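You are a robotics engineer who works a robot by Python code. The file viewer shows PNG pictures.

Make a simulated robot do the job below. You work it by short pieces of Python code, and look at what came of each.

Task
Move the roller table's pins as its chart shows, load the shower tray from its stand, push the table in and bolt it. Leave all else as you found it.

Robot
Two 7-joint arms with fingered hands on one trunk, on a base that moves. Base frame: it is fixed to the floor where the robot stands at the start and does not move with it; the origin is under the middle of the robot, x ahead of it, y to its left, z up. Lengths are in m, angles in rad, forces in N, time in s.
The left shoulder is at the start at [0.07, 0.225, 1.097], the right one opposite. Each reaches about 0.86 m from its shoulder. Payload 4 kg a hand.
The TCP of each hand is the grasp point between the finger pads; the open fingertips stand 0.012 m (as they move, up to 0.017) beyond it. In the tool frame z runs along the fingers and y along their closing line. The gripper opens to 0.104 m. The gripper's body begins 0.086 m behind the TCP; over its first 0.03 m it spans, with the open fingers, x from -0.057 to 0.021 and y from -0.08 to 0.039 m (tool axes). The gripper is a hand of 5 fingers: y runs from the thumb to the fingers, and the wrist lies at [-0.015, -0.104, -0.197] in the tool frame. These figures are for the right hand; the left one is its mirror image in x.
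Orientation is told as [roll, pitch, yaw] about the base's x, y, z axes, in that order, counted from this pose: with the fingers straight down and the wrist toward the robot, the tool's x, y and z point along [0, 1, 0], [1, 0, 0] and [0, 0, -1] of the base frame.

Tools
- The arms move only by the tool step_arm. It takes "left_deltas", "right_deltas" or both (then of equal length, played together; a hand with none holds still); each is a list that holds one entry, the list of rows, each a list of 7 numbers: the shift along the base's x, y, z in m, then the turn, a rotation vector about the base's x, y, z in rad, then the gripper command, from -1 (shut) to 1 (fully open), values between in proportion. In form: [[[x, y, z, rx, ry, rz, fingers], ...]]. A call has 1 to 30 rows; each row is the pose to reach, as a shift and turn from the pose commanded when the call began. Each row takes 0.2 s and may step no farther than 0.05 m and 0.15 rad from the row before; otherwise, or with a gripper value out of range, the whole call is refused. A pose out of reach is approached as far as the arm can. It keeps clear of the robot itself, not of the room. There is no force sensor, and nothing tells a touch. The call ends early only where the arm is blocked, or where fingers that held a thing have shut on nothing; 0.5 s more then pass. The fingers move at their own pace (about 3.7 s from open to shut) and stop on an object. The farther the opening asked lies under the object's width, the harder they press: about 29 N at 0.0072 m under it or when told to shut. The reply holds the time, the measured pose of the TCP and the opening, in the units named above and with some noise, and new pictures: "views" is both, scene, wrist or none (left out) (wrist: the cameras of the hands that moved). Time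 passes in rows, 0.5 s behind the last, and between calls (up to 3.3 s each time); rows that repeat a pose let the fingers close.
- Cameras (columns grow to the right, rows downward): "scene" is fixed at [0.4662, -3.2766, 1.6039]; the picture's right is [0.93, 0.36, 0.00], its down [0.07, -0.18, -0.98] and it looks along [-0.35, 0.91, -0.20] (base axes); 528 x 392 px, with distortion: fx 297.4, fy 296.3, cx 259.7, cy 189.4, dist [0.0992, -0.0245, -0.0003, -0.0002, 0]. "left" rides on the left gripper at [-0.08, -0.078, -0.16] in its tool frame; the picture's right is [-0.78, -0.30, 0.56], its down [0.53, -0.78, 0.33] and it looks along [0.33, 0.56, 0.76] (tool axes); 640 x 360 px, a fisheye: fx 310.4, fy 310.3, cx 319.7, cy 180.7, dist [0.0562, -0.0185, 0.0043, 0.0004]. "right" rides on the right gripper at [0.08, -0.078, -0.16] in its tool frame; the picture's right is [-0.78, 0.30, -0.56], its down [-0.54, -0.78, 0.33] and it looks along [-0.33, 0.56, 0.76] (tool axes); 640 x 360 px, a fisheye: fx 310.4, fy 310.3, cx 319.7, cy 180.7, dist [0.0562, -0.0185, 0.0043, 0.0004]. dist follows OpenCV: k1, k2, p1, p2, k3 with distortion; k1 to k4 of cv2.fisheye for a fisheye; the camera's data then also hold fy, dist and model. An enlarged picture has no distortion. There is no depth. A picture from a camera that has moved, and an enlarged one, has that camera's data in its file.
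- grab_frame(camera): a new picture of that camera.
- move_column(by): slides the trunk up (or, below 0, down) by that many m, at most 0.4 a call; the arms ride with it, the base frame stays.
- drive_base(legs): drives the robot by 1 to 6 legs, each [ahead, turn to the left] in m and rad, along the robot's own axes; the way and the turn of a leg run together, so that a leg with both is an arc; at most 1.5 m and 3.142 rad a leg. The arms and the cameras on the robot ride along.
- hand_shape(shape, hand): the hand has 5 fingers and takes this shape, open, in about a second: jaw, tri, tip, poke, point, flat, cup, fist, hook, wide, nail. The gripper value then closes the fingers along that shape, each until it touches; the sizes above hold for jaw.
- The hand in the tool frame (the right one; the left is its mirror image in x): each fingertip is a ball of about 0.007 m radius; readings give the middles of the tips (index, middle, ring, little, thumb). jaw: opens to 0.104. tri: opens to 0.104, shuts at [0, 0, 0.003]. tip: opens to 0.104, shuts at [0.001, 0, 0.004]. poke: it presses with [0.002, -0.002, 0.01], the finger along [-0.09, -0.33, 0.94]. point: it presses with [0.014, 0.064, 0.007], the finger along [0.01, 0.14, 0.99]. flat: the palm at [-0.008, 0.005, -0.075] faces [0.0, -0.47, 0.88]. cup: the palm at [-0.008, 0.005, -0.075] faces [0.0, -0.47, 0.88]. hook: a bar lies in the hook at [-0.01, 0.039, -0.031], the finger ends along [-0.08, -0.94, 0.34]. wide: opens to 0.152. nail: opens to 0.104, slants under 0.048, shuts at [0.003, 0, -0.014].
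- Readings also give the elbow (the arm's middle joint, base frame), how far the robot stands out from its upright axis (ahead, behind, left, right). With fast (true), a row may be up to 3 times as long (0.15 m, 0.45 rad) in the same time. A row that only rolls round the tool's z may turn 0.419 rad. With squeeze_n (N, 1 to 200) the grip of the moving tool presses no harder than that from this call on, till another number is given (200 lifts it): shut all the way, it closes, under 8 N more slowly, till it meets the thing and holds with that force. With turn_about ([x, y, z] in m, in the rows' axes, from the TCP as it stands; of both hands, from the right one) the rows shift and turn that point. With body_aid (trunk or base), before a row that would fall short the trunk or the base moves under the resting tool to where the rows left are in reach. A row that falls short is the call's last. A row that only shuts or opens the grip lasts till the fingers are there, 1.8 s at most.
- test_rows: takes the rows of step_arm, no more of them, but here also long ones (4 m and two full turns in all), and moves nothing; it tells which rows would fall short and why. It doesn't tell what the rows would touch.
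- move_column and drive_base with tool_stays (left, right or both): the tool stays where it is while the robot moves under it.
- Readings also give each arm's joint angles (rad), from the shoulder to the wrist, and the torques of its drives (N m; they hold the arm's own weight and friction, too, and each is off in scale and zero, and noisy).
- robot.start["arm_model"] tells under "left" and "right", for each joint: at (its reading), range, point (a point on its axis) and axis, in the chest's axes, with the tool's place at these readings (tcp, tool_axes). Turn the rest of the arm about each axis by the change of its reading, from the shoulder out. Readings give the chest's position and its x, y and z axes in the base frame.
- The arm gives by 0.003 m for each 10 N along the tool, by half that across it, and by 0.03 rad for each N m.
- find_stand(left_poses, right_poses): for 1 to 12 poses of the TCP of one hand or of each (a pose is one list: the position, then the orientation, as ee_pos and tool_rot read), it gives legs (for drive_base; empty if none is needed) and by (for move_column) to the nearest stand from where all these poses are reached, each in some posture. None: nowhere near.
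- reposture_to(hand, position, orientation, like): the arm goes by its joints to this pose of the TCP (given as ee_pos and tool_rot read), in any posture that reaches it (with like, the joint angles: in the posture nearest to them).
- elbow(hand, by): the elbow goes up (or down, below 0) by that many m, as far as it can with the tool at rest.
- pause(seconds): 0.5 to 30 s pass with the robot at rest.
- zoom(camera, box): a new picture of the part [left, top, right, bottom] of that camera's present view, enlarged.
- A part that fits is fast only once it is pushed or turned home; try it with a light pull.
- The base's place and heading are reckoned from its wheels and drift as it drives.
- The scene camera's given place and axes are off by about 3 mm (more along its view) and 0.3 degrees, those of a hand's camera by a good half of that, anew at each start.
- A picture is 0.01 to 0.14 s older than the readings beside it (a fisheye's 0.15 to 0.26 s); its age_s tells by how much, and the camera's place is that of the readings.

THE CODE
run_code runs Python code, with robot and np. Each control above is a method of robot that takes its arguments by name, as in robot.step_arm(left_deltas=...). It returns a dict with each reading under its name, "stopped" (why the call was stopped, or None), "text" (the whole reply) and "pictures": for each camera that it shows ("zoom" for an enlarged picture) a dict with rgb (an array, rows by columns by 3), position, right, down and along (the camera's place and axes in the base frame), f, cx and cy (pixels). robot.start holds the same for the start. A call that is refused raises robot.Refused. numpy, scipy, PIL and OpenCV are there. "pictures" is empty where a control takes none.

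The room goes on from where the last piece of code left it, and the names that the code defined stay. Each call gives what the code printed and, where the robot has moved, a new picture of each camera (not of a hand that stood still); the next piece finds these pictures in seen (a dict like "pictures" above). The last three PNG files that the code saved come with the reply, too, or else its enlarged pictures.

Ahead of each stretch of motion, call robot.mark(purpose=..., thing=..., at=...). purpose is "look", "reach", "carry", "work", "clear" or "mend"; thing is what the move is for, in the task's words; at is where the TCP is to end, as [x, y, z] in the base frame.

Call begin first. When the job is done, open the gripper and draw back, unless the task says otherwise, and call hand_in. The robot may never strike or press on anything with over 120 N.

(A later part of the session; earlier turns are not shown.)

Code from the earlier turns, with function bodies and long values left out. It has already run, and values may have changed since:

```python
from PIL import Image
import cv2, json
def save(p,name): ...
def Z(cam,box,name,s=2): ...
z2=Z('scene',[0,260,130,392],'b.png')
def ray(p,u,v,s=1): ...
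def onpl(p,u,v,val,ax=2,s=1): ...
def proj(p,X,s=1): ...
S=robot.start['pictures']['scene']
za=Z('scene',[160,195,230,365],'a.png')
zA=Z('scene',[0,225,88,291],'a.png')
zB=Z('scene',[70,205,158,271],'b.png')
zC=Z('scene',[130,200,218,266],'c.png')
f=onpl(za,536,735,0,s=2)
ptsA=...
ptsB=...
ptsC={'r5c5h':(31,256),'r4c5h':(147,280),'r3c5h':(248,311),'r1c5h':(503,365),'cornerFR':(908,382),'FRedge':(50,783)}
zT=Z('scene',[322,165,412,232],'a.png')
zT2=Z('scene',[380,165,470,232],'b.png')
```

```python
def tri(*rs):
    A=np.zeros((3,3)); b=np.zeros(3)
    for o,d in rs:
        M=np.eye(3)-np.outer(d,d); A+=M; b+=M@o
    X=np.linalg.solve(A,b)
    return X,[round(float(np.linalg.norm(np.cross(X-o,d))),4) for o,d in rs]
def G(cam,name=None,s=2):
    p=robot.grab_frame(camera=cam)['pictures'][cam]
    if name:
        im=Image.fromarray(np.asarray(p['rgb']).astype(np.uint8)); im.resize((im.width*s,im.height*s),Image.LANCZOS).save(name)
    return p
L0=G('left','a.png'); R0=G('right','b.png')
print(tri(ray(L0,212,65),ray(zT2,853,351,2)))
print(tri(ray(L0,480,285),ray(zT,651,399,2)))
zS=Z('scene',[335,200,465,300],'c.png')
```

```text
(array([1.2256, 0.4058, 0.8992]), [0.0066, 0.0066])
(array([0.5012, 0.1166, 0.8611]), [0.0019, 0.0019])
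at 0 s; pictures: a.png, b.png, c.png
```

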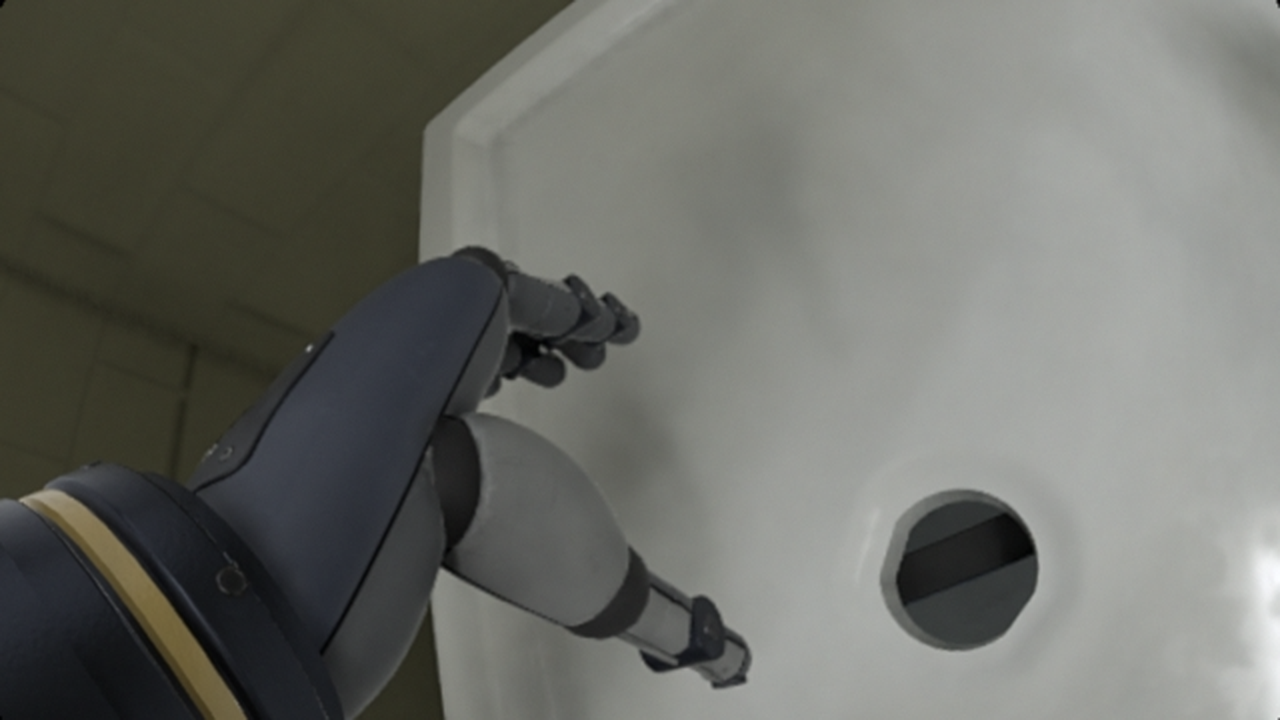

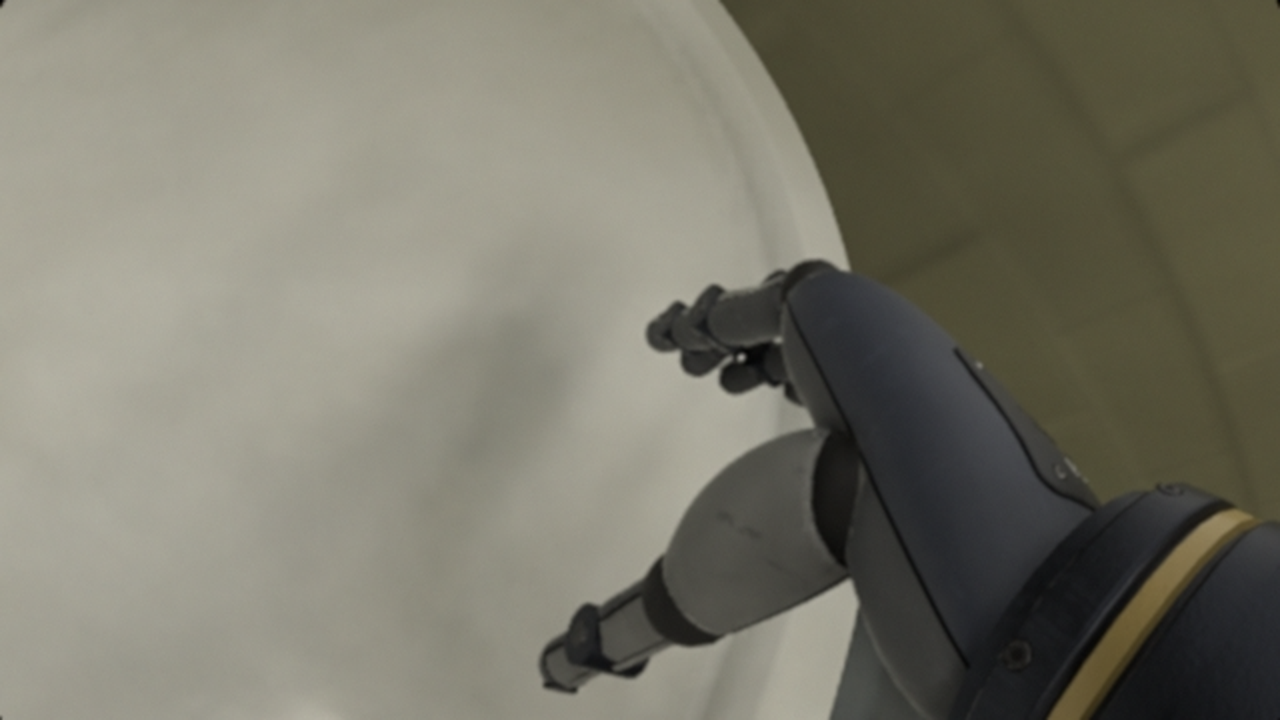

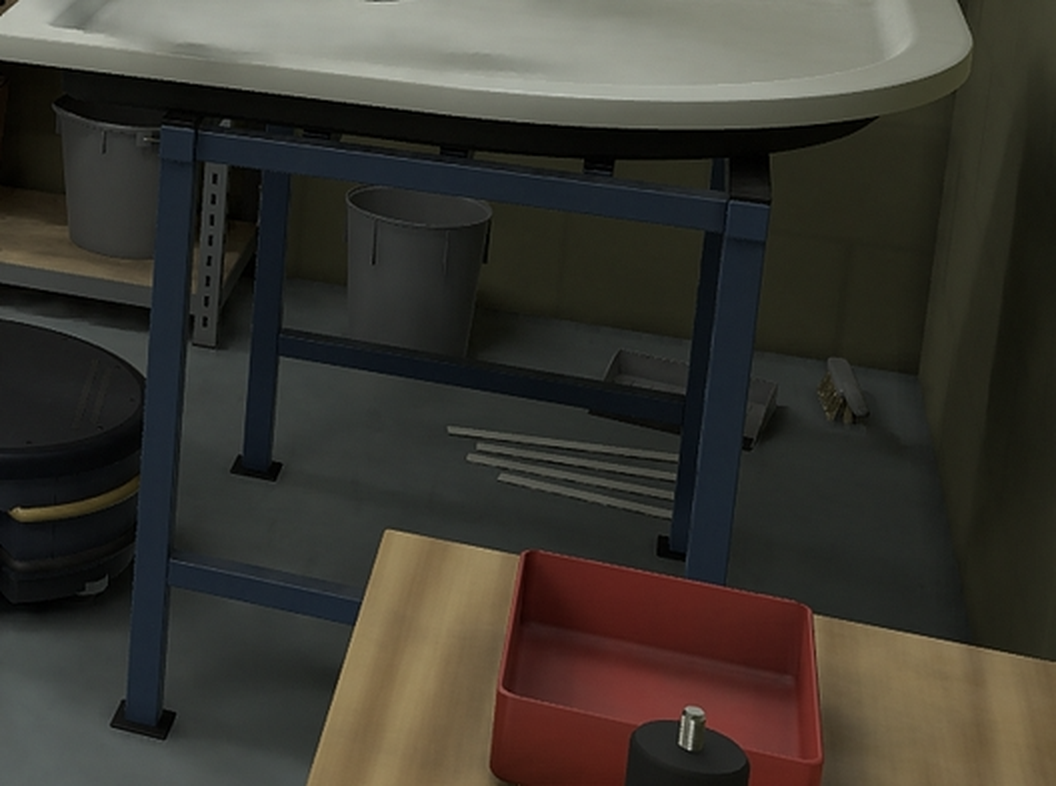

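```python
zr=0.90
print('near corner top',onpl(zT,79,457,zr,s=2))
c=onpl(zT,79,457,zr,s=2)
o,d=ray(zT,78,490,2); t=np.linalg.norm(c[:2]-o[:2])/np.linalg.norm(d[:2]); print('skirt bottom',o+t*d)
for uv in [(262,307),(465,262),(1056,310),(500,503),(1056,553),(178,446),(600,505)]: print('zT',uv,onpl(zT,*uv,zr,s=2))
for uv in [(853,351),(900,465),(780,530),(480,558),(780,355),(808,460)]: print('zT2',uv,onpl(zT2,*uv,zr,s=2))
for uv in [(425,128),(420,250),(432,610),(443,718),(572,2),(455,128)]: print('L',uv,onpl(L0,*uv,zr,s=2))
for uv in [(720,2),(800,130),(850,268),(858,610),(831,718)]: print('R',uv,onpl(R0,*uv,zr,s=2))
for nm,uv in dict(leg1=(143,720),leg2=(257,467),leg3=(680,546),shelf=(205,346),corner=(918,374),wall=(965,600),wallN=(480,310),brush=(842,420),pan=(750,445),strips=(450,430),strip2=(670,515),bucket=(415,370)).items(): print(nm,onpl(zS,*uv,0,s=2))
zD=Z('scene',[0,165,100,240],'a.png')
zE=Z('scene',[195,140,380,260],'b.png')
```

```text
near corner top [ 0.0654 -0.4513  0.9   ]
skirt bottom [ 0.0658 -0.4512  0.8721]
zT (262, 307) [0.1407 0.2246 0.9   ]
zT (465, 262) [0.3152 0.5417 0.9   ]
zT (1056, 310) [0.8709 0.492  0.9   ]
zT (500, 503) [ 0.3934 -0.4804  0.9   ]
zT (1056, 553) [ 0.7826 -0.4826  0.9   ]
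zT (178, 446) [ 0.1362 -0.384   0.9   ]
zT (600, 505) [ 0.4661 -0.4586  0.9   ]
zT2 (853, 351) [1.2337 0.4343 0.9   ]
zT2 (900, 465) [ 1.1774 -0.0434  0.9   ]
zT2 (780, 530) [ 1.0486 -0.3046  0.9   ]
zT2 (480, 558) [ 0.8295 -0.4719  0.9   ]
zT2 (780, 355) [1.1675 0.3904 0.9   ]
zT2 (808, 460) [ 1.1117 -0.0513  0.9   ]
L (425, 128) [1.2118 0.397  0.9   ]
L (420, 250) [0.9911 0.4238 0.9   ]
L (432, 610) [0.6188 0.4701 0.9   ]
L (443, 718) [0.5351 0.4816 0.9   ]
L (572, 2) [1.1877 0.1462 0.9   ]
L (455, 128) [1.1454 0.3467 0.9   ]
R (720, 2) [ 1.0981 -0.2452  0.9   ]
R (800, 130) [ 0.999  -0.3746  0.9   ]
R (850, 268) [ 0.8776 -0.4594  0.9   ]
R (858, 610) [ 0.599  -0.5198  0.9   ]
R (831, 718) [ 0.5234 -0.5132  0.9   ]
leg1 [ 0.2969 -0.3797  0.    ]
leg2 [0.3958 0.4744 0.    ]
leg3 [ 0.9929  0.411  -0.    ]
shelf [0.2831 0.982  0.    ]
corner [ 1.4574  1.2967 -0.    ]
wall [1.3489 0.3705 0.    ]
wallN [0.7532 1.3577 0.    ]
brush [1.298  1.0219 0.    ]
pan [1.1405 0.8533 0.    ]
strips [0.6863 0.7412 0.    ]
strip2 [0.9906 0.5205 0.    ]
bucket [0.6355 0.9978 0.    ]
at 0 s; pictures: a.png, b.png
```

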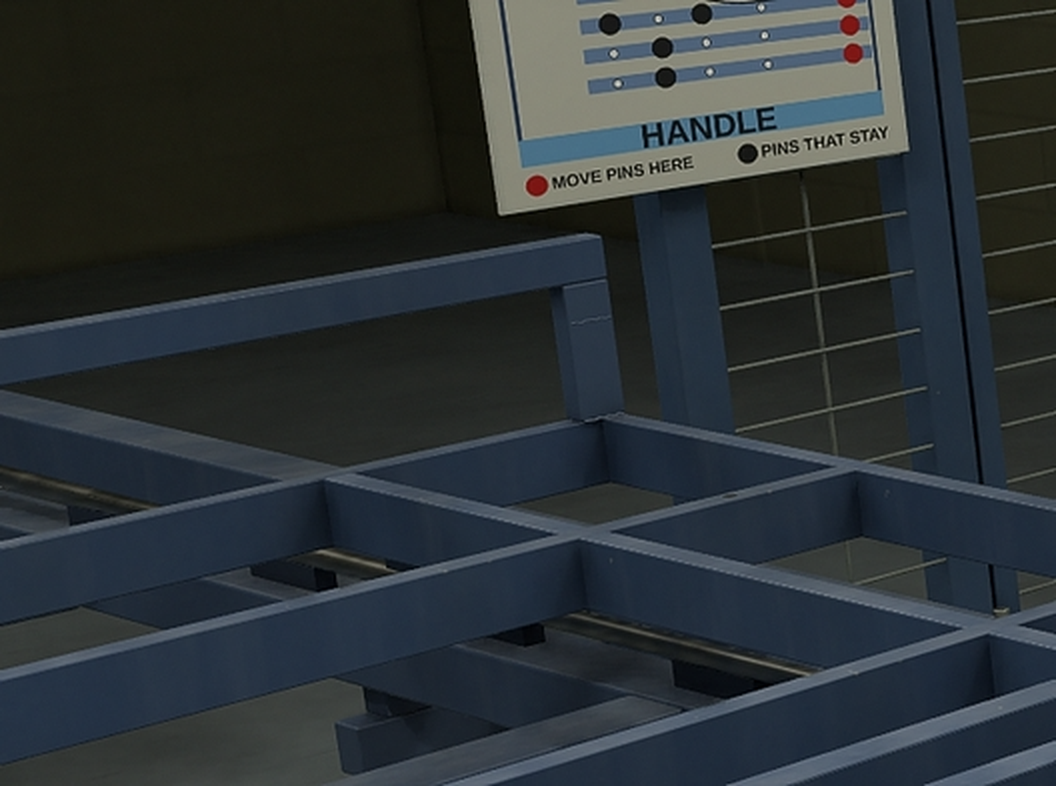

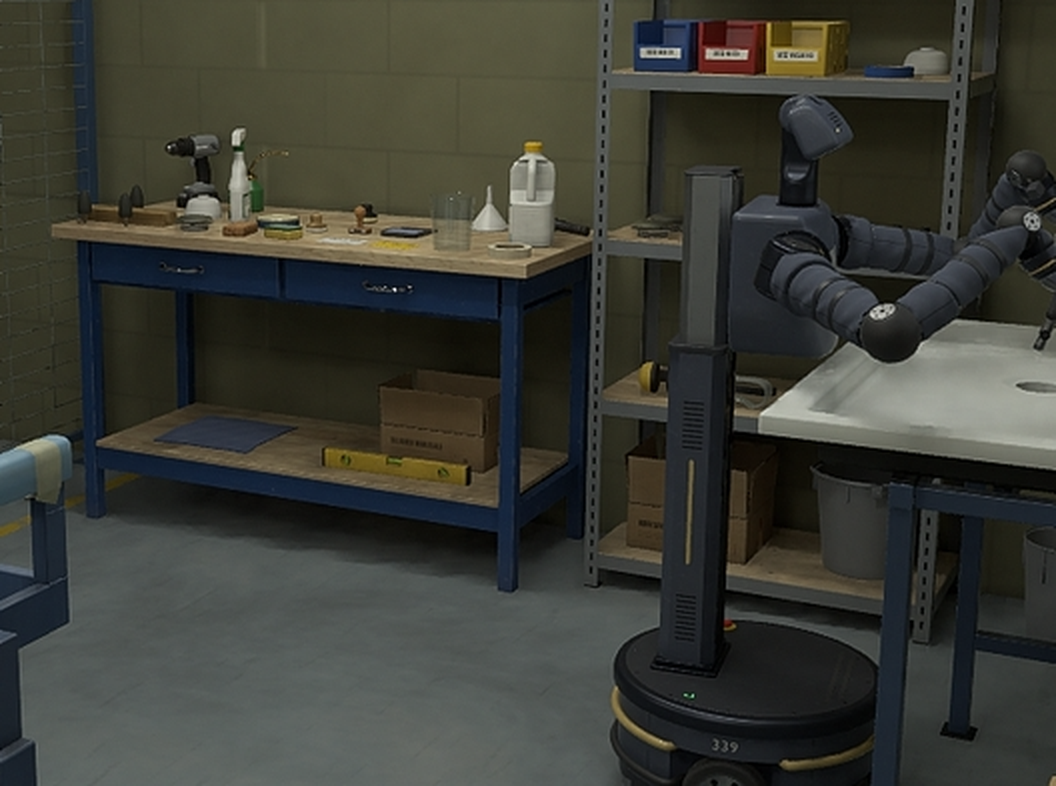

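```python
zK=Z('scene',[34,124,100,190],'c.png')
img=np.asarray(zK['rgb']).astype(float)
from scipy import ndimage as ndi
red=(img[...,0]>90)&(img[...,1]<60)
blk=(img.max(2)<45)
blk=ndi.binary_opening(blk,np.ones((6,6)))
for nm,m in (('red',red),('blk',blk)):
    lab,n=ndi.label(m)
    for i in range(1,n+1):
        ys,xs=np.nonzero(lab==i)
        if 40<len(xs)<200: print(nm,xs.mean().round(2),ys.mean().round(2),len(xs))
zP=Z('scene',[200,160,232,184],'a.png')
zH=Z('scene',[364,160,404,196],'b.png')
l1=onpl(zS,143,726,0,s=2)
for nm,(u,v) in dict(top=(180,118),steel=(180,128),bar=(172,560),barb=(172,588)).items():
    o,d=ray(zS,u,v,2); t=np.linalg.norm(l1[:2]-o[:2])/np.linalg.norm(d[:2]); print(nm,o+t*d)
print('far corner',onpl(zD,622,414,0.84,s=2))
pb=onpl(zA,835,355,0.84,s=2)
for nm,(u,v) in dict(top=(820,228),l=(789,355),r=(881,352),hl=(471,483),hr=(502,483)).items():
    o,d=ray(zA,u,v,2); t=np.linalg.norm(pb[:2]-o[:2])/np.linalg.norm(d[:2]); print(nm,o+t*d)
```

```text
red 351.45 209.59 88
red 353.38 225.75 87
red 353.1 241.9 93
red 355.05 257.62 93
red 356.81 273.63 94
red 176.79 348.96 110
blk 244.55 219.64 91
blk 245.86 236.97 92
blk 270.5 251.0 86
blk 218.45 257.04 99
blk 248.33 270.5 92
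blk 250.36 287.45 91
blk 296.91 330.91 75
blk 381.42 337.2 86
blk 524.19 351.1 145
top [ 0.2962 -0.3947  0.803 ]
steel [ 0.297  -0.3947  0.7905]
bar [ 0.3201 -0.3934  0.2314]
barb [ 0.3223 -0.3933  0.1939]
far corner [-2.4831 -1.1949  0.84  ]
top [-1.237  -2.0408  0.9097]
l [-1.249  -2.0575  0.8447]
r [-1.2253 -2.0248  0.8369]
hl [-1.3256 -2.1733  0.8116]
hr [-1.3192 -2.1628  0.8081]
at 0 s; pictures: c.png, a.png, b.png
```

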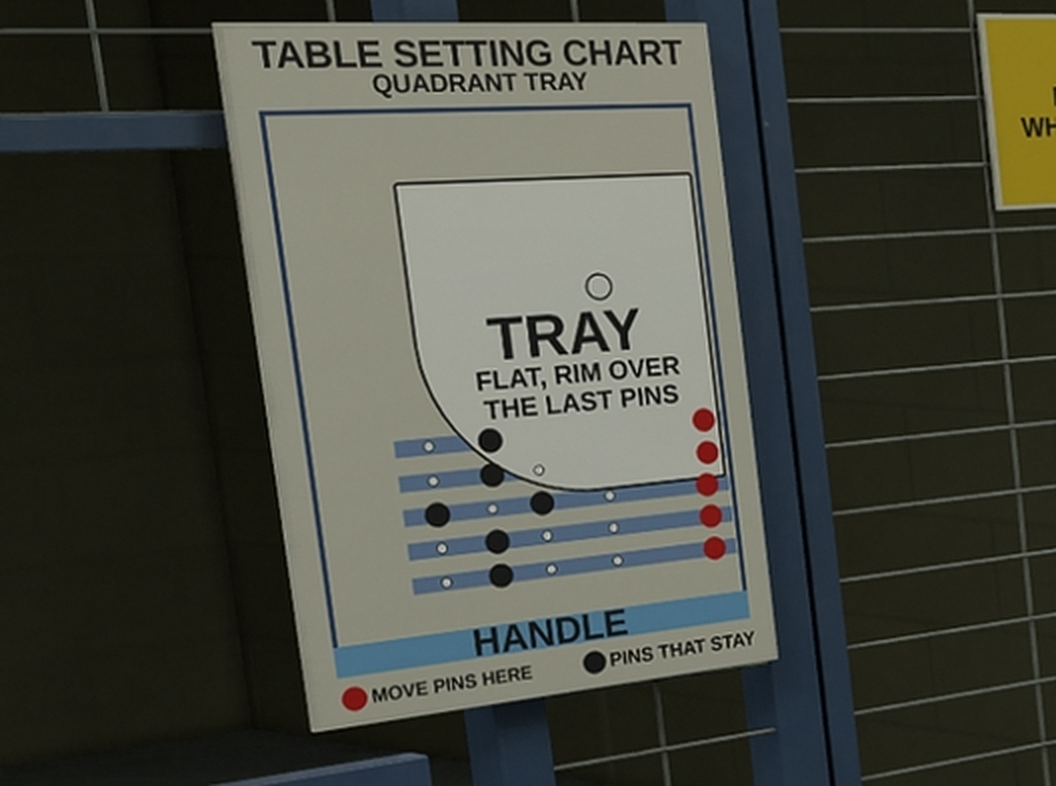

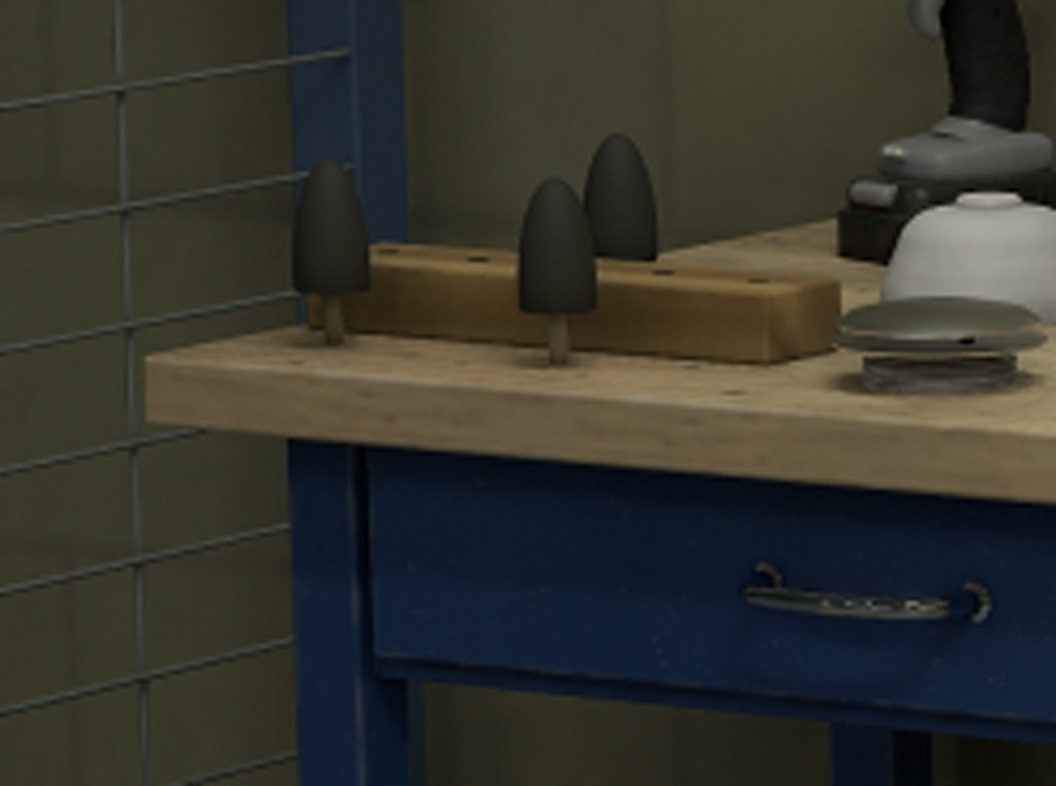

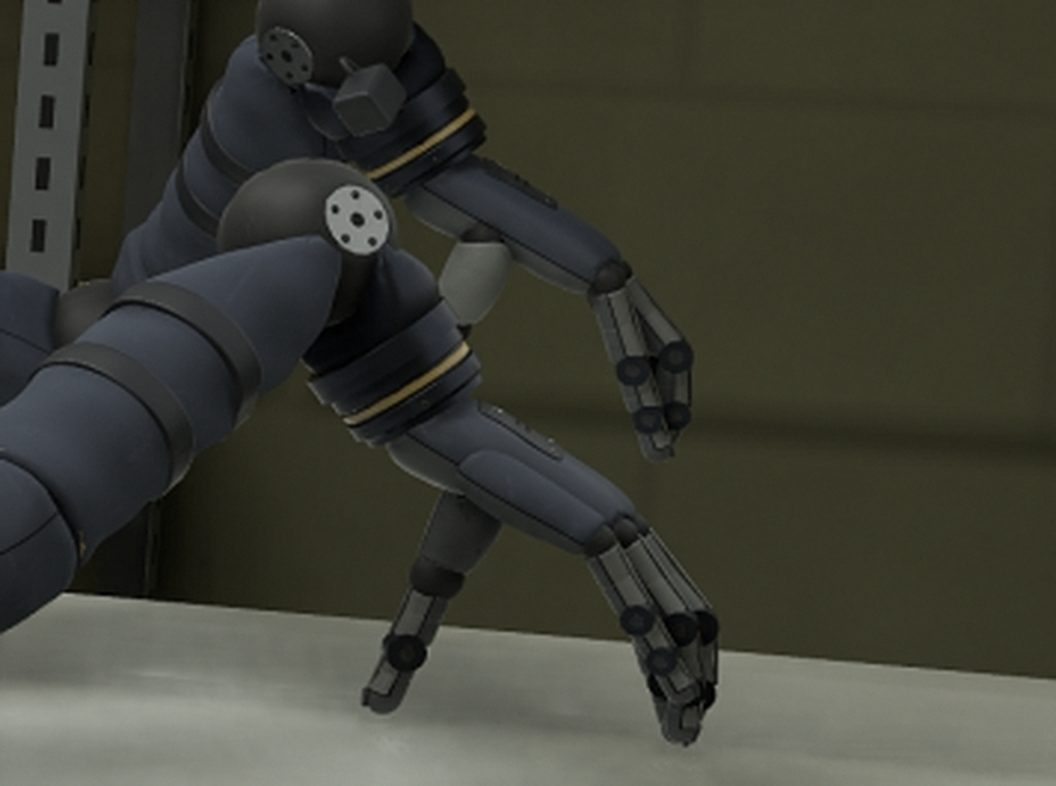

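```python
th=np.radians(173.4); A_=np.array([np.cos(th),np.sin(th),0]); B_=np.array([-A_[1],A_[0],0]); O_=np.array([f[0],f[1],0.])
def ab(X): X=np.array(X,float); return np.array([(X-O_)@A_,(X-O_)@B_,X[2]])
def W(a,b,z=0): return O_+a*A_+b*B_+np.array([0,0,z])
def ch(u,v,s=1):
    o,d=ray(zK,u,v,s); t=(1.9-(o-O_)@A_)/(d@A_); X=ab(o+t*d); return np.array([X[2],X[1]])
cp={'r5c5':(351.45,209.59),'r4c5':(353.38,225.75),'r3c5':(353.1,241.9),'r2c5':(355.05,257.62),'r1c5':(356.81,273.63),'r5c2':(244.55,219.64),'r4c2':(245.86,236.97),'r3c3':(270.5,251.0),'r3c1':(218.45,257.04),'r2c2':(248.33,270.5),'r1c2':(250.36,287.45)}
meas={}
for P,pts in ((zA,ptsA),(zB,ptsB),(zC,ptsC)):
    for k,(u,v) in pts.items(): meas[k[:4]]=ab(onpl(P,u,v,0.84,s=2))[:2]
ks=[k for k in cp if k in meas]
Xc=np.array([ch(*cp[k]) for k in ks]); Xm=np.array([meas[k] for k in ks])
M,_=cv2.estimateAffinePartial2D(Xc.astype(np.float32),Xm.astype(np.float32),method=cv2.LMEDS); print(M)
sc=np.hypot(M[0,0],M[0,1]); off=(Xm-sc*Xc).mean(0)
chart={k:sc*ch(*v)+off for k,v in cp.items()}
for k in cp: print(k,chart[k],meas.get(k))
for k,v in dict(sq=(690,173.5),farleft=(395,184),nearright=(724,475),drain=(598.5,286),frFR=(690,104),frFL=(262,113),frNL=(337,648),r1c4=(618,561),r2c4=(613.5,527.5),r3c4=(610,495.5),r1c3=(551.5,569),r2c3=(547,536),arc=(465,440)).items():
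    chart[k]=sc*ch(*v,s=2)+off; print(k,chart[k])
```

```text
[[ 3.9689 -0.0051 -4.2837]
 [ 0.0051  3.9689  1.9728]]
r5c5 [ 0.7632 -0.1478] [ 0.765  -0.1493]
r4c5 [ 0.6466 -0.1485] [ 0.6479 -0.1488]
r3c5 [ 0.5314 -0.1328] [ 0.533  -0.1329]
r2c5 [ 0.4172 -0.1339] None
r1c5 [ 0.3006 -0.1334] [ 0.3018 -0.1308]
r5c2 [0.7623 0.6096] [0.7605 0.6072]
r4c2 [0.6441 0.6154] [0.6442 0.6145]
r3c3 [0.5306 0.4612] [0.5282 0.4605]
r3c1 [0.5281 0.8123] None
r2c2 [0.4143 0.627 ] None
r1c2 [0.297  0.6278] [0.2953 0.6311]
sq [ 1.636  -0.2014]
farleft [1.6323 0.8114]
nearright [ 0.558  -0.2009]
drain [1.2593 0.1736]
frFR [ 1.8792 -0.2301]
frFL [1.8704 1.1934]
frNL [0.1257 1.1861]
r1c4 [0.2963 0.2203]
r2c4 [0.4157 0.222 ]
r3c4 [0.529  0.2209]
r1c3 [0.2974 0.455 ]
r2c3 [0.4132 0.4565]
arc [0.7693 0.691 ]
at 0 s; pictures: none, as the robot has not moved
```

```python
from scipy.spatial.transform import Rotation as Rot
from scipy.optimize import least_squares
AM=robot.start['arm_model']
R00=np.array([[0,1,0],[1,0,0],[0,0,-1.]]).T
def Rtool(rpy): return Rot.from_euler('xyz',rpy).as_matrix()@R00
def rpy_of(R): return Rot.from_matrix(R@R00.T).as_euler('xyz')
def Rz(t): return np.array([[np.cos(t),-np.sin(t),0],[np.sin(t),np.cos(t),0],[0,0,1.]])
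def rod(ax,t):
    K=np.array([[0,-ax[2],ax[1]],[ax[2],0,-ax[0]],[-ax[1],ax[0],0]]); return np.eye(3)+np.sin(t)*K+(1-np.cos(t))*K@K
AMn={h:dict(at=np.array(m['at']),pt=np.array(m['point']),ax=np.array(m['axis'])/np.linalg.norm(m['axis'],axis=1)[:,None],rg=np.array(m['range']),tcp=np.array(m['tcp']),R=np.array(m['tool_axes']).T) for h,m in AM.items()}
def fk(h,q,full=False):
    m=AMn[h]; R=np.eye(3); t=np.zeros(3); P=[];Ax=[]
    for i in range(7):
        p=m['pt'][i]; P.append(R@p+t); Ax.append(R@m['ax'][i])
        Ri=rod(m['ax'][i],q[i]-m['at'][i]); t=t+R@(p-Ri@p); R=R@Ri
    if full: return R@m['tcp']+t,R@m['R'],np.array(P),np.array(Ax)
    return R@m['tcp']+t,R@m['R']
def ik(h,p,R,q0,it=60):
    q=np.array(q0,float); rg=AMn[h]['rg']
    for k in range(it):
        x,Rc,P,Ax=fk(h,q,True)
        e=np.r_[p-x,0.3*Rot.from_matrix(R@Rc.T).as_rotvec()]
        if np.linalg.norm(e)<1e-4: break
        J=np.vstack([np.cross(Ax,x-P).T,0.3*Ax.T])
        dq=J.T@np.linalg.solve(J@J.T+1e-4*np.eye(6),e)
        bad=((q<=rg[:,0]+0.021)&(dq<0))|((q>=rg[:,1]-0.021)&(dq>0))
        if bad.any():
            J[:,bad]=0; dq=J.T@np.linalg.solve(J@J.T+1e-4*np.eye(6),e)
        dq*=min(1,0.3/np.abs(dq).max()); q=np.clip(q+dq,rg[:,0]+0.02,rg[:,1]-0.02)
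    return q,np.linalg.norm(e),P
for h in AMn:
    P=AMn[h]['pt']; print(h,np.linalg.norm(P[3]-P[1]),np.linalg.norm(P[5]-P[3]))
work=['r1c3','r2c3','r1c4','r2c4','r3c4','r1c5','r2c5','r3c5','r4c5','r5c5']
def trial(h,a0,b0,dh,zc,pitch,yaw):
    hd=th+np.pi/2+dh; c=W(a0,b0,zc); out=[]
    for k in work:
        p=Rz(-hd)@(W(*chart[k],0.86)-c); R=Rtool([0,pitch,yaw-dh])
        q,e,P=ik(h,p,R,AMn[h]['at'])
        out.append(f"{k} {p.round(2)} e{e:.3f} q{q.round(2)} el{P[3].round(2)} wr{P[5].round(2)}")
    print('\n'.join(out)); print()
trial('right',0.25,-0.42,0,1.15,-0.4,0)
trial('right',0.22,-0.42,0,1.15,-0.6,0)
trial('left',0.70,-0.42,0,1.15,-0.6,0)
```

```text
left 0.33064465820575417 0.31061271706097293
right 0.3305681926622705 0.3106976987362475
r1c3 [ 0.88 -0.05 -0.29] e0.032 q[ 1.43 -0.12 -2.31  0.31 -1.94  0.37 -1.94] el[ 0.38 -0.15 -0.08] wr[ 0.67 -0.08 -0.16]
r2c3 [ 0.88 -0.16 -0.29] e0.026 q[ 1.36  0.02 -1.9   0.2  -1.81  0.3  -2.54] el[ 0.39 -0.19 -0.08] wr[ 0.69 -0.17 -0.16]
r1c4 [ 0.64 -0.05 -0.29] e0.000 q[ 1.48  0.4  -1.92  1.69 -2.84  1.19 -1.35] el[ 0.38 -0.34 -0.03] wr[ 0.47 -0.06 -0.15]
r2c4 [ 0.64 -0.17 -0.29] e0.008 q[ 1.85  0.51 -2.43  1.8  -2.84  0.91 -1.01] el[ 0.36 -0.37  0.07] wr[ 0.47 -0.18 -0.14]
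r3c4 [ 0.64 -0.28 -0.29] e0.001 q[ 0.56  0.82 -0.65  1.79 -2.84  0.91 -2.35] el[ 0.21 -0.46 -0.19] wr[ 0.47 -0.3  -0.15]
r1c5 [ 0.29 -0.05 -0.29] e0.021 q[ 1.73 -0.38 -2.39  2.49 -2.33  1.99 -0.09] el[ 0.37 -0.09  0.03] wr[ 0.13 -0.05 -0.16]
r2c5 [ 0.29 -0.17 -0.29] e0.093 q[ 1.54  0.15 -2.55  2.49 -2.84  1.99 -0.49] el[ 0.4  -0.26 -0.03] wr[ 0.18 -0.12 -0.19]
r3c5 [ 0.29 -0.28 -0.29] e0.073 q[ 1.8   2.44 -2.55  2.49 -2.84  0.21 -2.52] el[-0.16 -0.45 -0.07] wr[ 0.12 -0.38 -0.18]
r4c5 [ 0.27 -0.4  -0.29] e0.002 q[ 1.62  2.5  -2.32  2.49 -2.84  0.19 -2.45] el[-0.19 -0.43 -0.02] wr[ 0.1  -0.41 -0.15]
r5c5 [ 0.27 -0.51 -0.29] e0.000 q[ 1.38  2.35 -2.08  2.15 -2.84 -0.15 -2.21] el[-0.15 -0.47  0.03] wr[ 0.1  -0.53 -0.15]

r1c3 [ 0.88 -0.08 -0.29] e0.018 q[ 1.29 -0.19 -2.52  0.06 -2.22  0.22 -1.54] el[ 0.38 -0.16 -0.09] wr[ 0.67 -0.09 -0.18]
r2c3 [ 0.88 -0.19 -0.29] e0.003 q[ 1.4   0.05 -2.55  0.3  -2.84  0.15 -0.89] el[ 0.39 -0.23 -0.07] wr[ 0.68 -0.21 -0.19]
r1c4 [ 0.64 -0.08 -0.29] e0.015 q[ 1.84  0.12 -2.55  1.75 -2.84  1.2  -0.68] el[ 0.39 -0.25  0.07] wr[ 0.45 -0.08 -0.18]
r2c4 [ 0.64 -0.2  -0.29] e0.110 q[ 0.22  0.33 -0.14  1.81 -2.84  0.74 -2.98] el[ 0.15 -0.25 -0.32] wr[ 0.44 -0.26 -0.2 ]
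r3c4 [ 0.64 -0.31 -0.29] e0.007 q[ 0.21  0.3   0.06  1.8  -2.84  0.78 -2.98] el[ 0.15 -0.36 -0.29] wr[ 0.44 -0.33 -0.19]
r1c5 [ 0.29 -0.08 -0.29] e0.059 q[ 1.76 -0.38 -2.55  2.49 -2.42  1.99 -0.01] el[ 0.37 -0.09  0.04] wr[ 0.15 -0.07 -0.17]
r2c5 [ 0.29 -0.2  -0.29] e0.079 q[-1.12  0.32  0.18  2.49 -2.84  0.08 -2.98] el[-0.2  -0.33 -0.15] wr[ 0.1  -0.29 -0.23]
r3c5 [ 0.29 -0.31 -0.29] e0.049 q[ 1.83  2.55 -2.55  2.49 -2.84  0.1  -2.62] el[-0.18 -0.42 -0.08] wr[ 0.11 -0.38 -0.18]
r4c5 [ 0.27 -0.43 -0.29] e0.002 q[ 1.63  2.55 -2.38  2.34 -2.37 -0.16 -2.98] el[-0.19 -0.42 -0.03] wr[ 0.07 -0.44 -0.19]
r5c5 [ 0.27 -0.54 -0.29] e0.000 q[ 1.59  2.41 -2.21  1.99 -2.84 -0.38 -2.32] el[-0.16 -0.46 -0.02] wr[ 0.07 -0.56 -0.19]

r1c3 [ 0.88  0.4  -0.29] e0.033 q[ 1.23  0.28 -0.36  0.05  1.8  -0.28 -1.43] el[ 0.37  0.32 -0.11] wr[ 0.66  0.39 -0.19]
r2c3 [ 0.88  0.29 -0.29] e0.001 q[ 1.24  0.21 -1.22  0.2   1.56 -0.07 -0.34] el[ 0.38  0.28 -0.1 ] wr[ 0.68  0.3  -0.19]
r1c4 [ 0.64  0.4  -0.29] e0.000 q[ 0.34  1.04 -0.51  1.67  0.21 -0.43  0.92] el[ 0.15  0.5  -0.16] wr[ 0.44  0.42 -0.19]
r2c4 [ 0.64  0.28 -0.29] e0.000 q[ 0.46  0.86 -0.68  1.82 -0.04 -0.73  1.07] el[ 0.18  0.47 -0.19] wr[ 0.44  0.3  -0.19]
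r3c4 [ 0.64  0.17 -0.29] e0.000 q[ 0.61  0.66 -0.91  1.84 -0.2  -0.98  1.17] el[ 0.24  0.42 -0.21] wr[ 0.44  0.19 -0.19]
r1c5 [ 0.29  0.4  -0.29] e0.000 q[ 1.48  2.34 -2.44  2.41 -1.51 -0.39  2.46] el[-0.15  0.47  0.  ] wr[ 0.09  0.41 -0.19]
r2c5 [ 0.29  0.28 -0.29] e0.035 q[-0.1   1.55 -1.4   2.49 -1.31 -1.35  2.18] el[ 0.07  0.55 -0.03] wr[ 0.09  0.32 -0.22]
r3c5 [ 0.29  0.17 -0.29] e0.043 q[ 0.27  0.93 -1.79  2.49 -1.23 -1.7   1.64] el[ 0.12  0.48 -0.21] wr[ 0.08  0.17 -0.24]
r4c5 [ 0.27  0.05 -0.29] e0.068 q[ 1.79 -0.38 -2.39  2.49  0.79 -1.99  2.98] el[0.37 0.09 0.05] wr[ 0.14  0.05 -0.15]
r5c5 [ 0.27 -0.06 -0.29] e0.083 q[ 1.75 -0.38 -2.27  2.39  0.74 -1.99  2.98] el[0.37 0.09 0.04] wr[ 0.14  0.01 -0.15]
at 0 s; pictures: none, as the robot has not moved
```

```python
st=robot.start
def rowsto(p0,R0,poses,g=1):
    return [list(map(float,np.r_[np.array(p)-p0,Rot.from_matrix(R@R0.T).as_rotvec(),g])) for p,R in poses]
def test_local(h,poses):
    p0=np.array(st[h+'_ee_pos']); R0=Rtool(st[h+'_tool_rot'])
    r=robot.test_rows(**{h+'_deltas':[rowsto(p0,R0,poses)]})
    return r
def loc(k,a0,b0,zc,z=0.86,dh=0):
    hd=th+np.pi/2+dh
    return Rz(-hd)@(W(*chart[k],z)-W(a0,b0,zc))+np.array([0,0,1.097])
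r=test_local('right',[(loc('r2c3',0.15,-0.36,1.2),Rtool([0,-0.4,0])),(loc('r4c5',0.15,-0.36,1.2),Rtool([0,-0.4,-0.8]))])
print(r)
for b0,zc,pit in ((-0.38,1.22,-0.4),(-0.36,1.25,-0.3)):
  for k in work:
    s=''
    for yaw in (-1,-0.5,0,0.5,1):
        r=test_local('right',[(loc(k,0.12,b0,zc,0.98),Rtool([0,pit,yaw])),(loc(k,0.12,b0,zc),Rtool([0,pit,yaw]))])
        s+=' | '+r['text'][:40].replace('\n',' ')
    print(b0,k,s)
```

```text
{'stopped': None, 'text': 'right hand would fall short: row 2 (row 2: joint 5 at its end (1 is at the shoulder); short by 0.562 m and 0.698 rad; another posture of the arm reaches the last pose; with body_aid the robot looks for a place from which the rows are in reach)\nright fingertips at the last pose, as now bent (base frame): [[0.254, -0.531, 0.777], [0.243, -0.544, 0.776], [0.23, -0.555, 0.78], [0.212, -0.559, 0.797], [0.174, -0.458, 0.732]]', 'right hand would fall short': 'row 2 (row 2: joint 5 at its end (1 is at the shoulder); short by 0.562 m and 0.698 rad; another posture of the arm reaches the last pose; with body_aid the robot looks for a place from which the rows are in reach)', 'right fingertips at the last pose, as now bent (base frame)': [[0.254, -0.531, 0.777], [0.243, -0.544, 0.776], [0.23, -0.555, 0.78], [0.212, -0.559, 0.797], [0.174, -0.458, 0.732]], 'pictures': {}}
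-0.38 r1c3  | right hand would fall short: row 1, 2 (r | right hand would fall short: row 2 (row  | every row is in reach right fingertips a | right hand would fall short: row 1, 2 (r | right hand would fall short: row 1, 2 (r
-0.38 r2c3  | right hand would fall short: row 1, 2 (r | right hand would fall short: row 2 (row  | every row is in reach right fingertips a | right hand would fall short: row 1, 2 (r | right hand would fall short: row 1, 2 (r
-0.38 r1c4  | every row is in reach right fingertips a | every row is in reach right fingertips a | right hand would fall short: row 2 (row  | every row is in reach right fingertips a | right hand would fall short: row 1, 2 (r
-0.38 r2c4  | every row is in reach right fingertips a | every row is in reach right fingertips a | right hand would fall short: row 2 (row  | every row is in reach right fingertips a | right hand would fall short: row 1, 2 (r
-0.38 r3c4  | every row is in reach right fingertips a | right hand would fall short: row 2 (row  | every row is in reach right fingertips a | right hand would fall short: row 1, 2 (r | right hand would fall short: row 1, 2 (r
-0.38 r1c5  | right hand would fall short: row 1, 2 (r | right hand would fall short: row 1, 2 (r | right hand would fall short: row 1, 2 (r | right hand would fall short: row 1, 2 (r | right hand would fall short: row 1, 2 (r
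-0.38 r2c5  | right hand would fall short: row 1, 2 (r | right hand would fall short: row 1, 2 (r | right hand would fall short: row 1, 2 (r | right hand would fall short: row 1, 2 (r | right hand would fall short: row 1 (row 
-0.38 r3c5  | right hand would fall short: row 1, 2 (r | right hand would fall short: row 1, 2 (r | right hand would fall short: row 1, 2 (r | every row is in reach right fingertips a | right hand would fall short: row 1, 2 (r
-0.38 r4c5  | right hand would fall short: row 1, 2 (r | right hand would fall short: row 1, 2 (r | every row is in reach right fingertips a | right hand would fall short: row 1, 2 (r | right hand would fall short: row 1, 2 (r
-0.38 r5c5  | every row is in reach right fingertips a | every row is in reach right fingertips a | every row is in reach right fingertips a | right hand would fall short: row 1, 2 (r | right hand would fall short: row 1, 2 (r
-0.36 r1c3  | right hand would fall short: row 1, 2 (r | right hand would fall short: row 2 (row  | every row is in reach right fingertips a | right hand would fall short: row 1, 2 (r | right hand would fall short: row 1, 2 (r
-0.36 r2c3  | right hand would fall short: row 1, 2 (r | right hand would fall short: row 2 (row  | every row is in reach right fingertips a | right hand would fall short: row 1, 2 (r | right hand would fall short: row 1, 2 (r
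-0.36 r1c4  | every row is in reach right fingertips a | every row is in reach right fingertips a | right hand would fall short: row 2 (row  | every row is in reach right fingertips a | right hand would fall short: row 1, 2 (r
-0.36 r2c4  | every row is in reach right fingertips a | every row is in reach right fingertips a | right hand would fall short: row 2 (row  | every row is in reach right fingertips a | right hand would fall short: row 1, 2 (r
-0.36 r3c4  | every row is in reach right fingertips a | right hand would fall short: row 2 (row  | every row is in reach right fingertips a | right hand would fall short: row 1, 2 (r | right hand would fall short: row 1, 2 (r
-0.36 r1c5  | right hand would fall short: row 1, 2 (r | right hand would fall short: row 1, 2 (r | right hand would fall short: row 1, 2 (r | right hand would fall short: row 1, 2 (r | right hand would fall short: row 1, 2 (r
-0.36 r2c5  | right hand would fall short: row 1, 2 (r | right hand would fall short: row 1, 2 (r | right hand would fall short: row 1, 2 (r | right hand would fall short: row 1, 2 (r | every row is in reach right fingertips a
-0.36 r3c5  | right hand would fall short: row 1, 2 (r | right hand would fall short: row 1, 2 (r | right hand would fall short: row 1, 2 (r | every row is in reach right fingertips a | right hand would fall short: row 1, 2 (r
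-0.36 r4c5  | right hand would fall short: row 1, 2 (r | right hand would fall short: row 1, 2 (r | every row is in reach right fingertips a | right hand would fall short: row 1, 2 (r | right hand would fall short: row 1, 2 (r
-0.36 r5c5  | every row is in reach right fingertips a | every row is in reach right fingertips a | every row is in reach right fingertips a | right hand would fall short: row 1, 2 (r | right hand would fall short: row 1, 2 (r
at 0 s; pictures: scene
```

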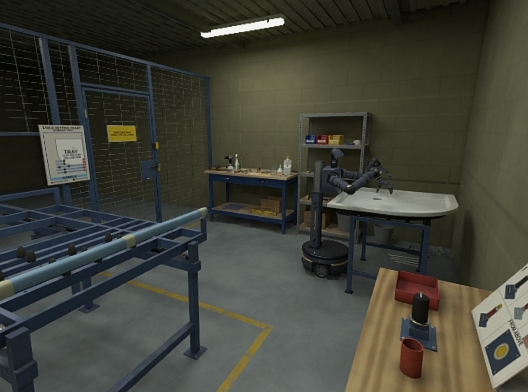

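```python
qg=np.array([1.2,0.9,-0.9,1.7,1.0,-1.3,0.8])
def trial(h,a0,b0,zc,pitch,ks,yaws,dh=0):
    hd=th+np.pi/2+dh; c=W(a0,b0,zc)
    for k,yaw in zip(ks,yaws):
        p=Rz(-hd)@(W(*chart[k],0.86)-c); R=Rtool([0,pitch,yaw-dh])
        q,e,P=ik(h,p,R,qg)
        print(f"{k} {p.round(2)} e{e:.3f} q{q.round(2)} el{P[3].round(2)} wr{P[5].round(2)}")
    print()
trial('right',0.15,-0.56,1.2,-0.4,['r1c4','r2c4','r3c4','r1c5','r2c5','r3c5'],[0]*6)
trial('right',0.15,-0.37,1.2,-0.4,['r1c3','r2c3','r4c5','r5c5'],[0,0,-0.3,-0.3])
trial('right',0.15,-0.37,1.2,-0.5,['r1c3','r2c3','r4c5','r5c5'],[0,0,0,0])
e=onpl(zC,908,382,0.84,s=2)
for nm,(u,v) in dict(top=(900,92),bot=(912,180),fb=(908,474)).items():
    o,d=ray(zC,u,v,2); t=np.linalg.norm(e[:2]-o[:2])/np.linalg.norm(d[:2]); print(nm,ab(o+t*d))
print('chest',[onpl(zT,u,v,y,ax=1,s=2) for u,v,y in ((238,300,0),(190,338,-0.12),(22,325,-0.12))])
print('column',[onpl(zE,u,v,y,ax=1,s=2) for u,v,y in ((727,500,0),(663,500,-0.03))])
```

```text
r1c4 [ 0.78 -0.15 -0.34] e0.000 q[ 1.    0.34 -1.12  1.03  0.17 -0.71  1.02] el[ 0.34 -0.32 -0.16] wr[ 0.61 -0.16 -0.2 ]
r2c4 [ 0.78 -0.27 -0.34] e0.000 q[ 0.97  0.54 -1.04  1.03  0.38 -0.55  0.78] el[ 0.32 -0.38 -0.16] wr[ 0.61 -0.28 -0.2 ]
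r3c4 [ 0.78 -0.38 -0.34] e0.000 q[ 1.    0.66 -1.05  0.86  0.84 -0.37  0.35] el[ 0.3  -0.41 -0.14] wr[ 0.61 -0.39 -0.2 ]
r1c5 [ 0.43 -0.15 -0.34] e0.000 q[ 0.5   0.88 -1.3   2.37 -0.34 -1.42  1.44] el[ 0.18 -0.47 -0.19] wr[ 0.25 -0.17 -0.2 ]
r2c5 [ 0.43 -0.27 -0.34] e0.000 q[ 0.33  1.31 -1.12  2.38 -0.32 -1.04  1.62] el[ 0.11 -0.54 -0.1 ] wr[ 0.25 -0.28 -0.2 ]
r3c5 [ 0.43 -0.38 -0.34] e0.000 q[ 0.41  1.62 -1.25  2.22 -0.51 -0.67  2.  ] el[ 0.08 -0.56  0.  ] wr[ 0.25 -0.4  -0.2 ]

r1c3 [ 0.83 -0.15 -0.34] e0.000 q[ 1.1   0.19 -1.12  0.66  0.26 -0.53  0.89] el[ 0.37 -0.27 -0.14] wr[ 0.65 -0.16 -0.2 ]
r2c3 [ 0.83 -0.26 -0.34] e0.000 q[ 1.09  0.37 -1.07  0.66  0.56 -0.41  0.57] el[ 0.35 -0.33 -0.14] wr[ 0.65 -0.28 -0.2 ]
r4c5 [ 0.22 -0.5  -0.34] e0.000 q[ 1.48  2.47 -2.4   2.26 -1.13 -0.29  2.26] el[-0.18 -0.44  0.01] wr[ 0.05 -0.46 -0.2 ]
r5c5 [ 0.22 -0.61 -0.34] e0.000 q[ 1.66  2.47 -2.23  1.9  -0.24  0.13  1.43] el[-0.18 -0.44 -0.03] wr[ 0.05 -0.58 -0.2 ]

r1c3 [ 0.83 -0.15 -0.34] e0.000 q[ 1.04  0.21 -1.07  0.73  0.01 -0.5   1.07] el[ 0.36 -0.28 -0.16] wr[ 0.64 -0.16 -0.22]
r2c3 [ 0.83 -0.26 -0.34] e0.000 q[ 1.02  0.39 -1.01  0.73  0.29 -0.34  0.78] el[ 0.34 -0.33 -0.15] wr[ 0.64 -0.28 -0.22]
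r4c5 [ 0.22 -0.5  -0.34] e0.000 q[ 1.62  2.55 -2.36  2.07  0.11  0.33  0.84] el[-0.19 -0.42 -0.03] wr[ 0.04 -0.51 -0.22]
r5c5 [ 0.22 -0.61 -0.34] e0.000 q[ 1.6   2.33 -2.28  1.67  0.17  0.58  0.95] el[-0.15 -0.47 -0.02] wr[ 0.04 -0.63 -0.22]

top [ 0.0491 -0.2276  1.0306]
bot [ 0.0448 -0.231   0.9731]
fb [ 0.052  -0.2253  0.7783]
chest [array([0.1397, 0.    , 0.9501]), array([ 0.1117, -0.12  ,  0.9362]), array([-0.0384, -0.12  ,  0.9366])]
column [array([-0.0549,  0.    ,  0.6123]), array([-0.1753, -0.03  ,  0.6076])]
at 0 s; pictures: none, as the robot has not moved
```

```python
def upd(r,show=True):
    global st
    st=r
    if show:
        print('stopped',r['stopped'],'t',r['time'],'base',r['robot x, y, heading'],'chest',r['chest position'])
        for h in ('left','right'):
            print(h,r[h+'_ee_pos'],r[h+'_tool_rot'],'w',r[h+'_gripper_width'],'q',r[h+'_joint angles'],'el',r[h+'_elbow'],'tau',r[h+'_joint torques'])
    return r
def sim_legs(pose,legs):
    x,y,h=pose
    for d,t in legs:
        if abs(t)<1e-6: x+=d*np.cos(h); y+=d*np.sin(h)
        else: x+=d/t*(np.sin(h+t)-np.sin(h)); y+=-d/t*(np.cos(h+t)-np.cos(h))
        h+=t
    return np.array([x,y,h])
hdT=th+np.pi/2-2*np.pi
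goal=W(0.14,-0.57)
p0=st['robot x, y, heading']
mk=lambda v:[[v[0],0],[-0.3,hdT-p0[2]],[v[1],0]]
sol=least_squares(lambda v:sim_legs(p0,mk(v))[:2]-goal[:2],[-0.4,1.2]).x
legs=[[float(a),float(b)] for a,b in mk(sol)]; print(legs,goal,hdT)
robot.mark(purpose='reach',thing="roller table's pin",at=list(map(float,W(*chart['r1c4'],0.86))))
upd(robot.move_column(by=0.13),False)
upd(robot.drive_base(legs=legs))
print(st['text'])
```

```text
[[-0.4131712436475966, 0.0], [-0.3, -1.6839880574265222], [1.27266380805333, 0.0]] [-0.7339 -1.0625  0.    ] -1.6859880574265222
stopped None t 15.1 base [-0.6603, -1.0623, -1.627] chest [-0.6569, -1.0628, 1.2254]
left [-0.5161, -1.6213, 1.1834] [0.001, -0.001, -1.627] w 0.1039 q [1.319, 0.576, -0.712, 1.89, 0.915, -1.97, 0.848] el [-0.2828, -1.4336, 1.1697] tau [15.54, 1.57, 4.22, 1.95, -0.73, 0.42, -0.09]
right [-0.9548, -1.5955, 1.1361] [-0.001, 0.001, -1.625] w 0.1036 q [1.279, 0.962, -0.845, 1.946, -2.058, 1.646, -2.365] el [-1.1585, -1.2999, 1.1826] tau [11.93, 3.77, 5.6, 0.27, -0.4, -0.28, 0.16]
time: 15.1
left_ee_pos: [-0.5161, -1.6213, 1.1834]
left_tool_rot: [0.001, -0.001, -1.627]
left_gripper_width: 0.1039
left_shape: jaw
left_fingertips: [[-0.0062, 0.0586, 0.0019], [0.0101, 0.0595, 0.0044], [0.0283, 0.0604, 0.0001], [0.043, 0.0565, -0.0189], [0.0002, -0.0593, 0.0021]]
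left_joint angles: [1.319, 0.576, -0.712, 1.89, 0.915, -1.97, 0.848]
left_joint torques: [15.54, 1.57, 4.22, 1.95, -0.73, 0.42, -0.09]
left_elbow: [-0.2828, -1.4336, 1.1697]
right_ee_pos: [-0.9548, -1.5955, 1.1361]
right_tool_rot: [-0.001, 0.001, -1.625]
right_gripper_width: 0.1036
right_shape: jaw
right_fingertips: [[0.0055, 0.0577, 0.0034], [-0.0114, 0.0589, 0.0049], [-0.0271, 0.059, 0.0005], [-0.0424, 0.0567, -0.0192], [-0.0002, -0.0592, 0.0019]]
right_joint angles: [1.279, 0.962, -0.845, 1.946, -2.058, 1.646, -2.365]
right_joint torques: [11.93, 3.77, 5.6, 0.27, -0.4, -0.28, 0.16]
right_elbow: [-1.1585, -1.2999, 1.1826]
trunk travel left (down, up): [-0.722, 0.218]
robot x, y, heading: [-0.6603, -1.0623, -1.627]
stands out: [0.625, 0.27, 0.472, 0.567]
chest position: [-0.6569, -1.0628, 1.2254]
chest axes: [[-0.0566, -0.9984, 0.0006], [0.9984, -0.0566, 0.0001], [-0.0001, 0.0006, 1.0]]
cut short: leg 2
at 15 s; pictures: scene, right, left
```

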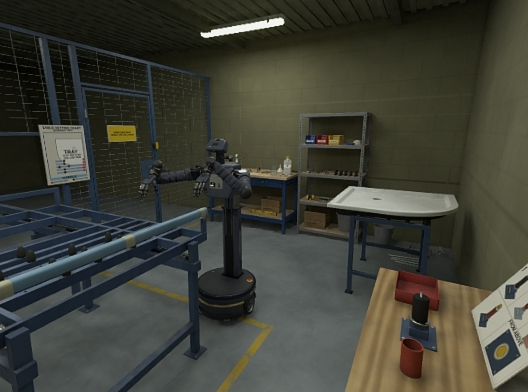

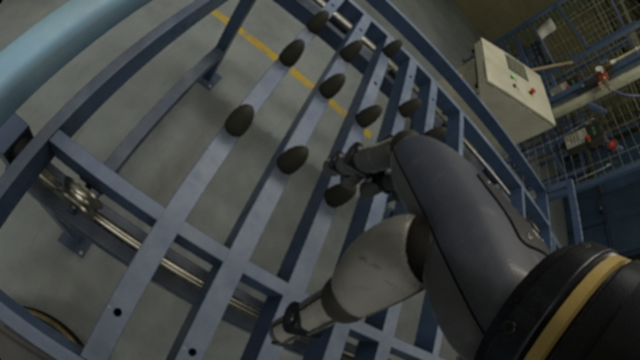

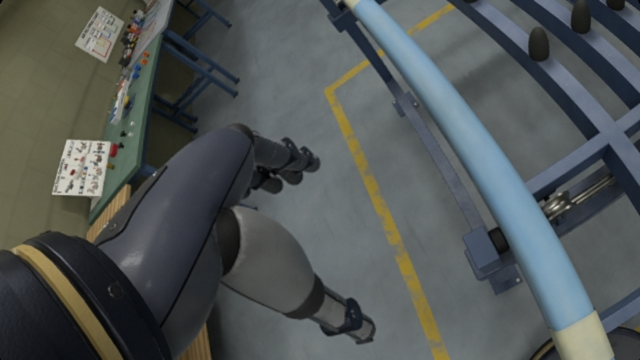

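```python
R1=G('right'); L1=G('left')
r1a=Z('right',[200,80,380,220],'a.png')
r1b=Z('right',[80,260,260,360],'b.png')
r1c=Z('right',[440,0,640,240],'c.png')
zTn=Z('scene',[322,165,412,232],'x.jpg'); zT2n=Z('scene',[380,165,470,232],'x.jpg')
d=np.abs(np.asarray(zT2n['rgb']).astype(float)-np.asarray(zT2['rgb']))[150:320,150:].mean(2); print(d.mean(),d.max())
print({k:v for k,v in r1a.items() if k!='rgb'},r1a['rgb'].shape)
```

```text
2.1212625791057165 25.0
{'position': array([-0.8695, -1.5221,  1.2959]), 'right': array([-0.7915, -0.2519,  0.5568]), 'down': array([-0.4907,  0.805 , -0.3333]), 'along': array([-0.3644, -0.5371, -0.7607]), 'f': 1035.8, 'cx': 430.2, 'cy': 432.3, 'age_s': 0.175} (640, 640, 3)
at 15 s; pictures: a.png, b.png, c.png
```

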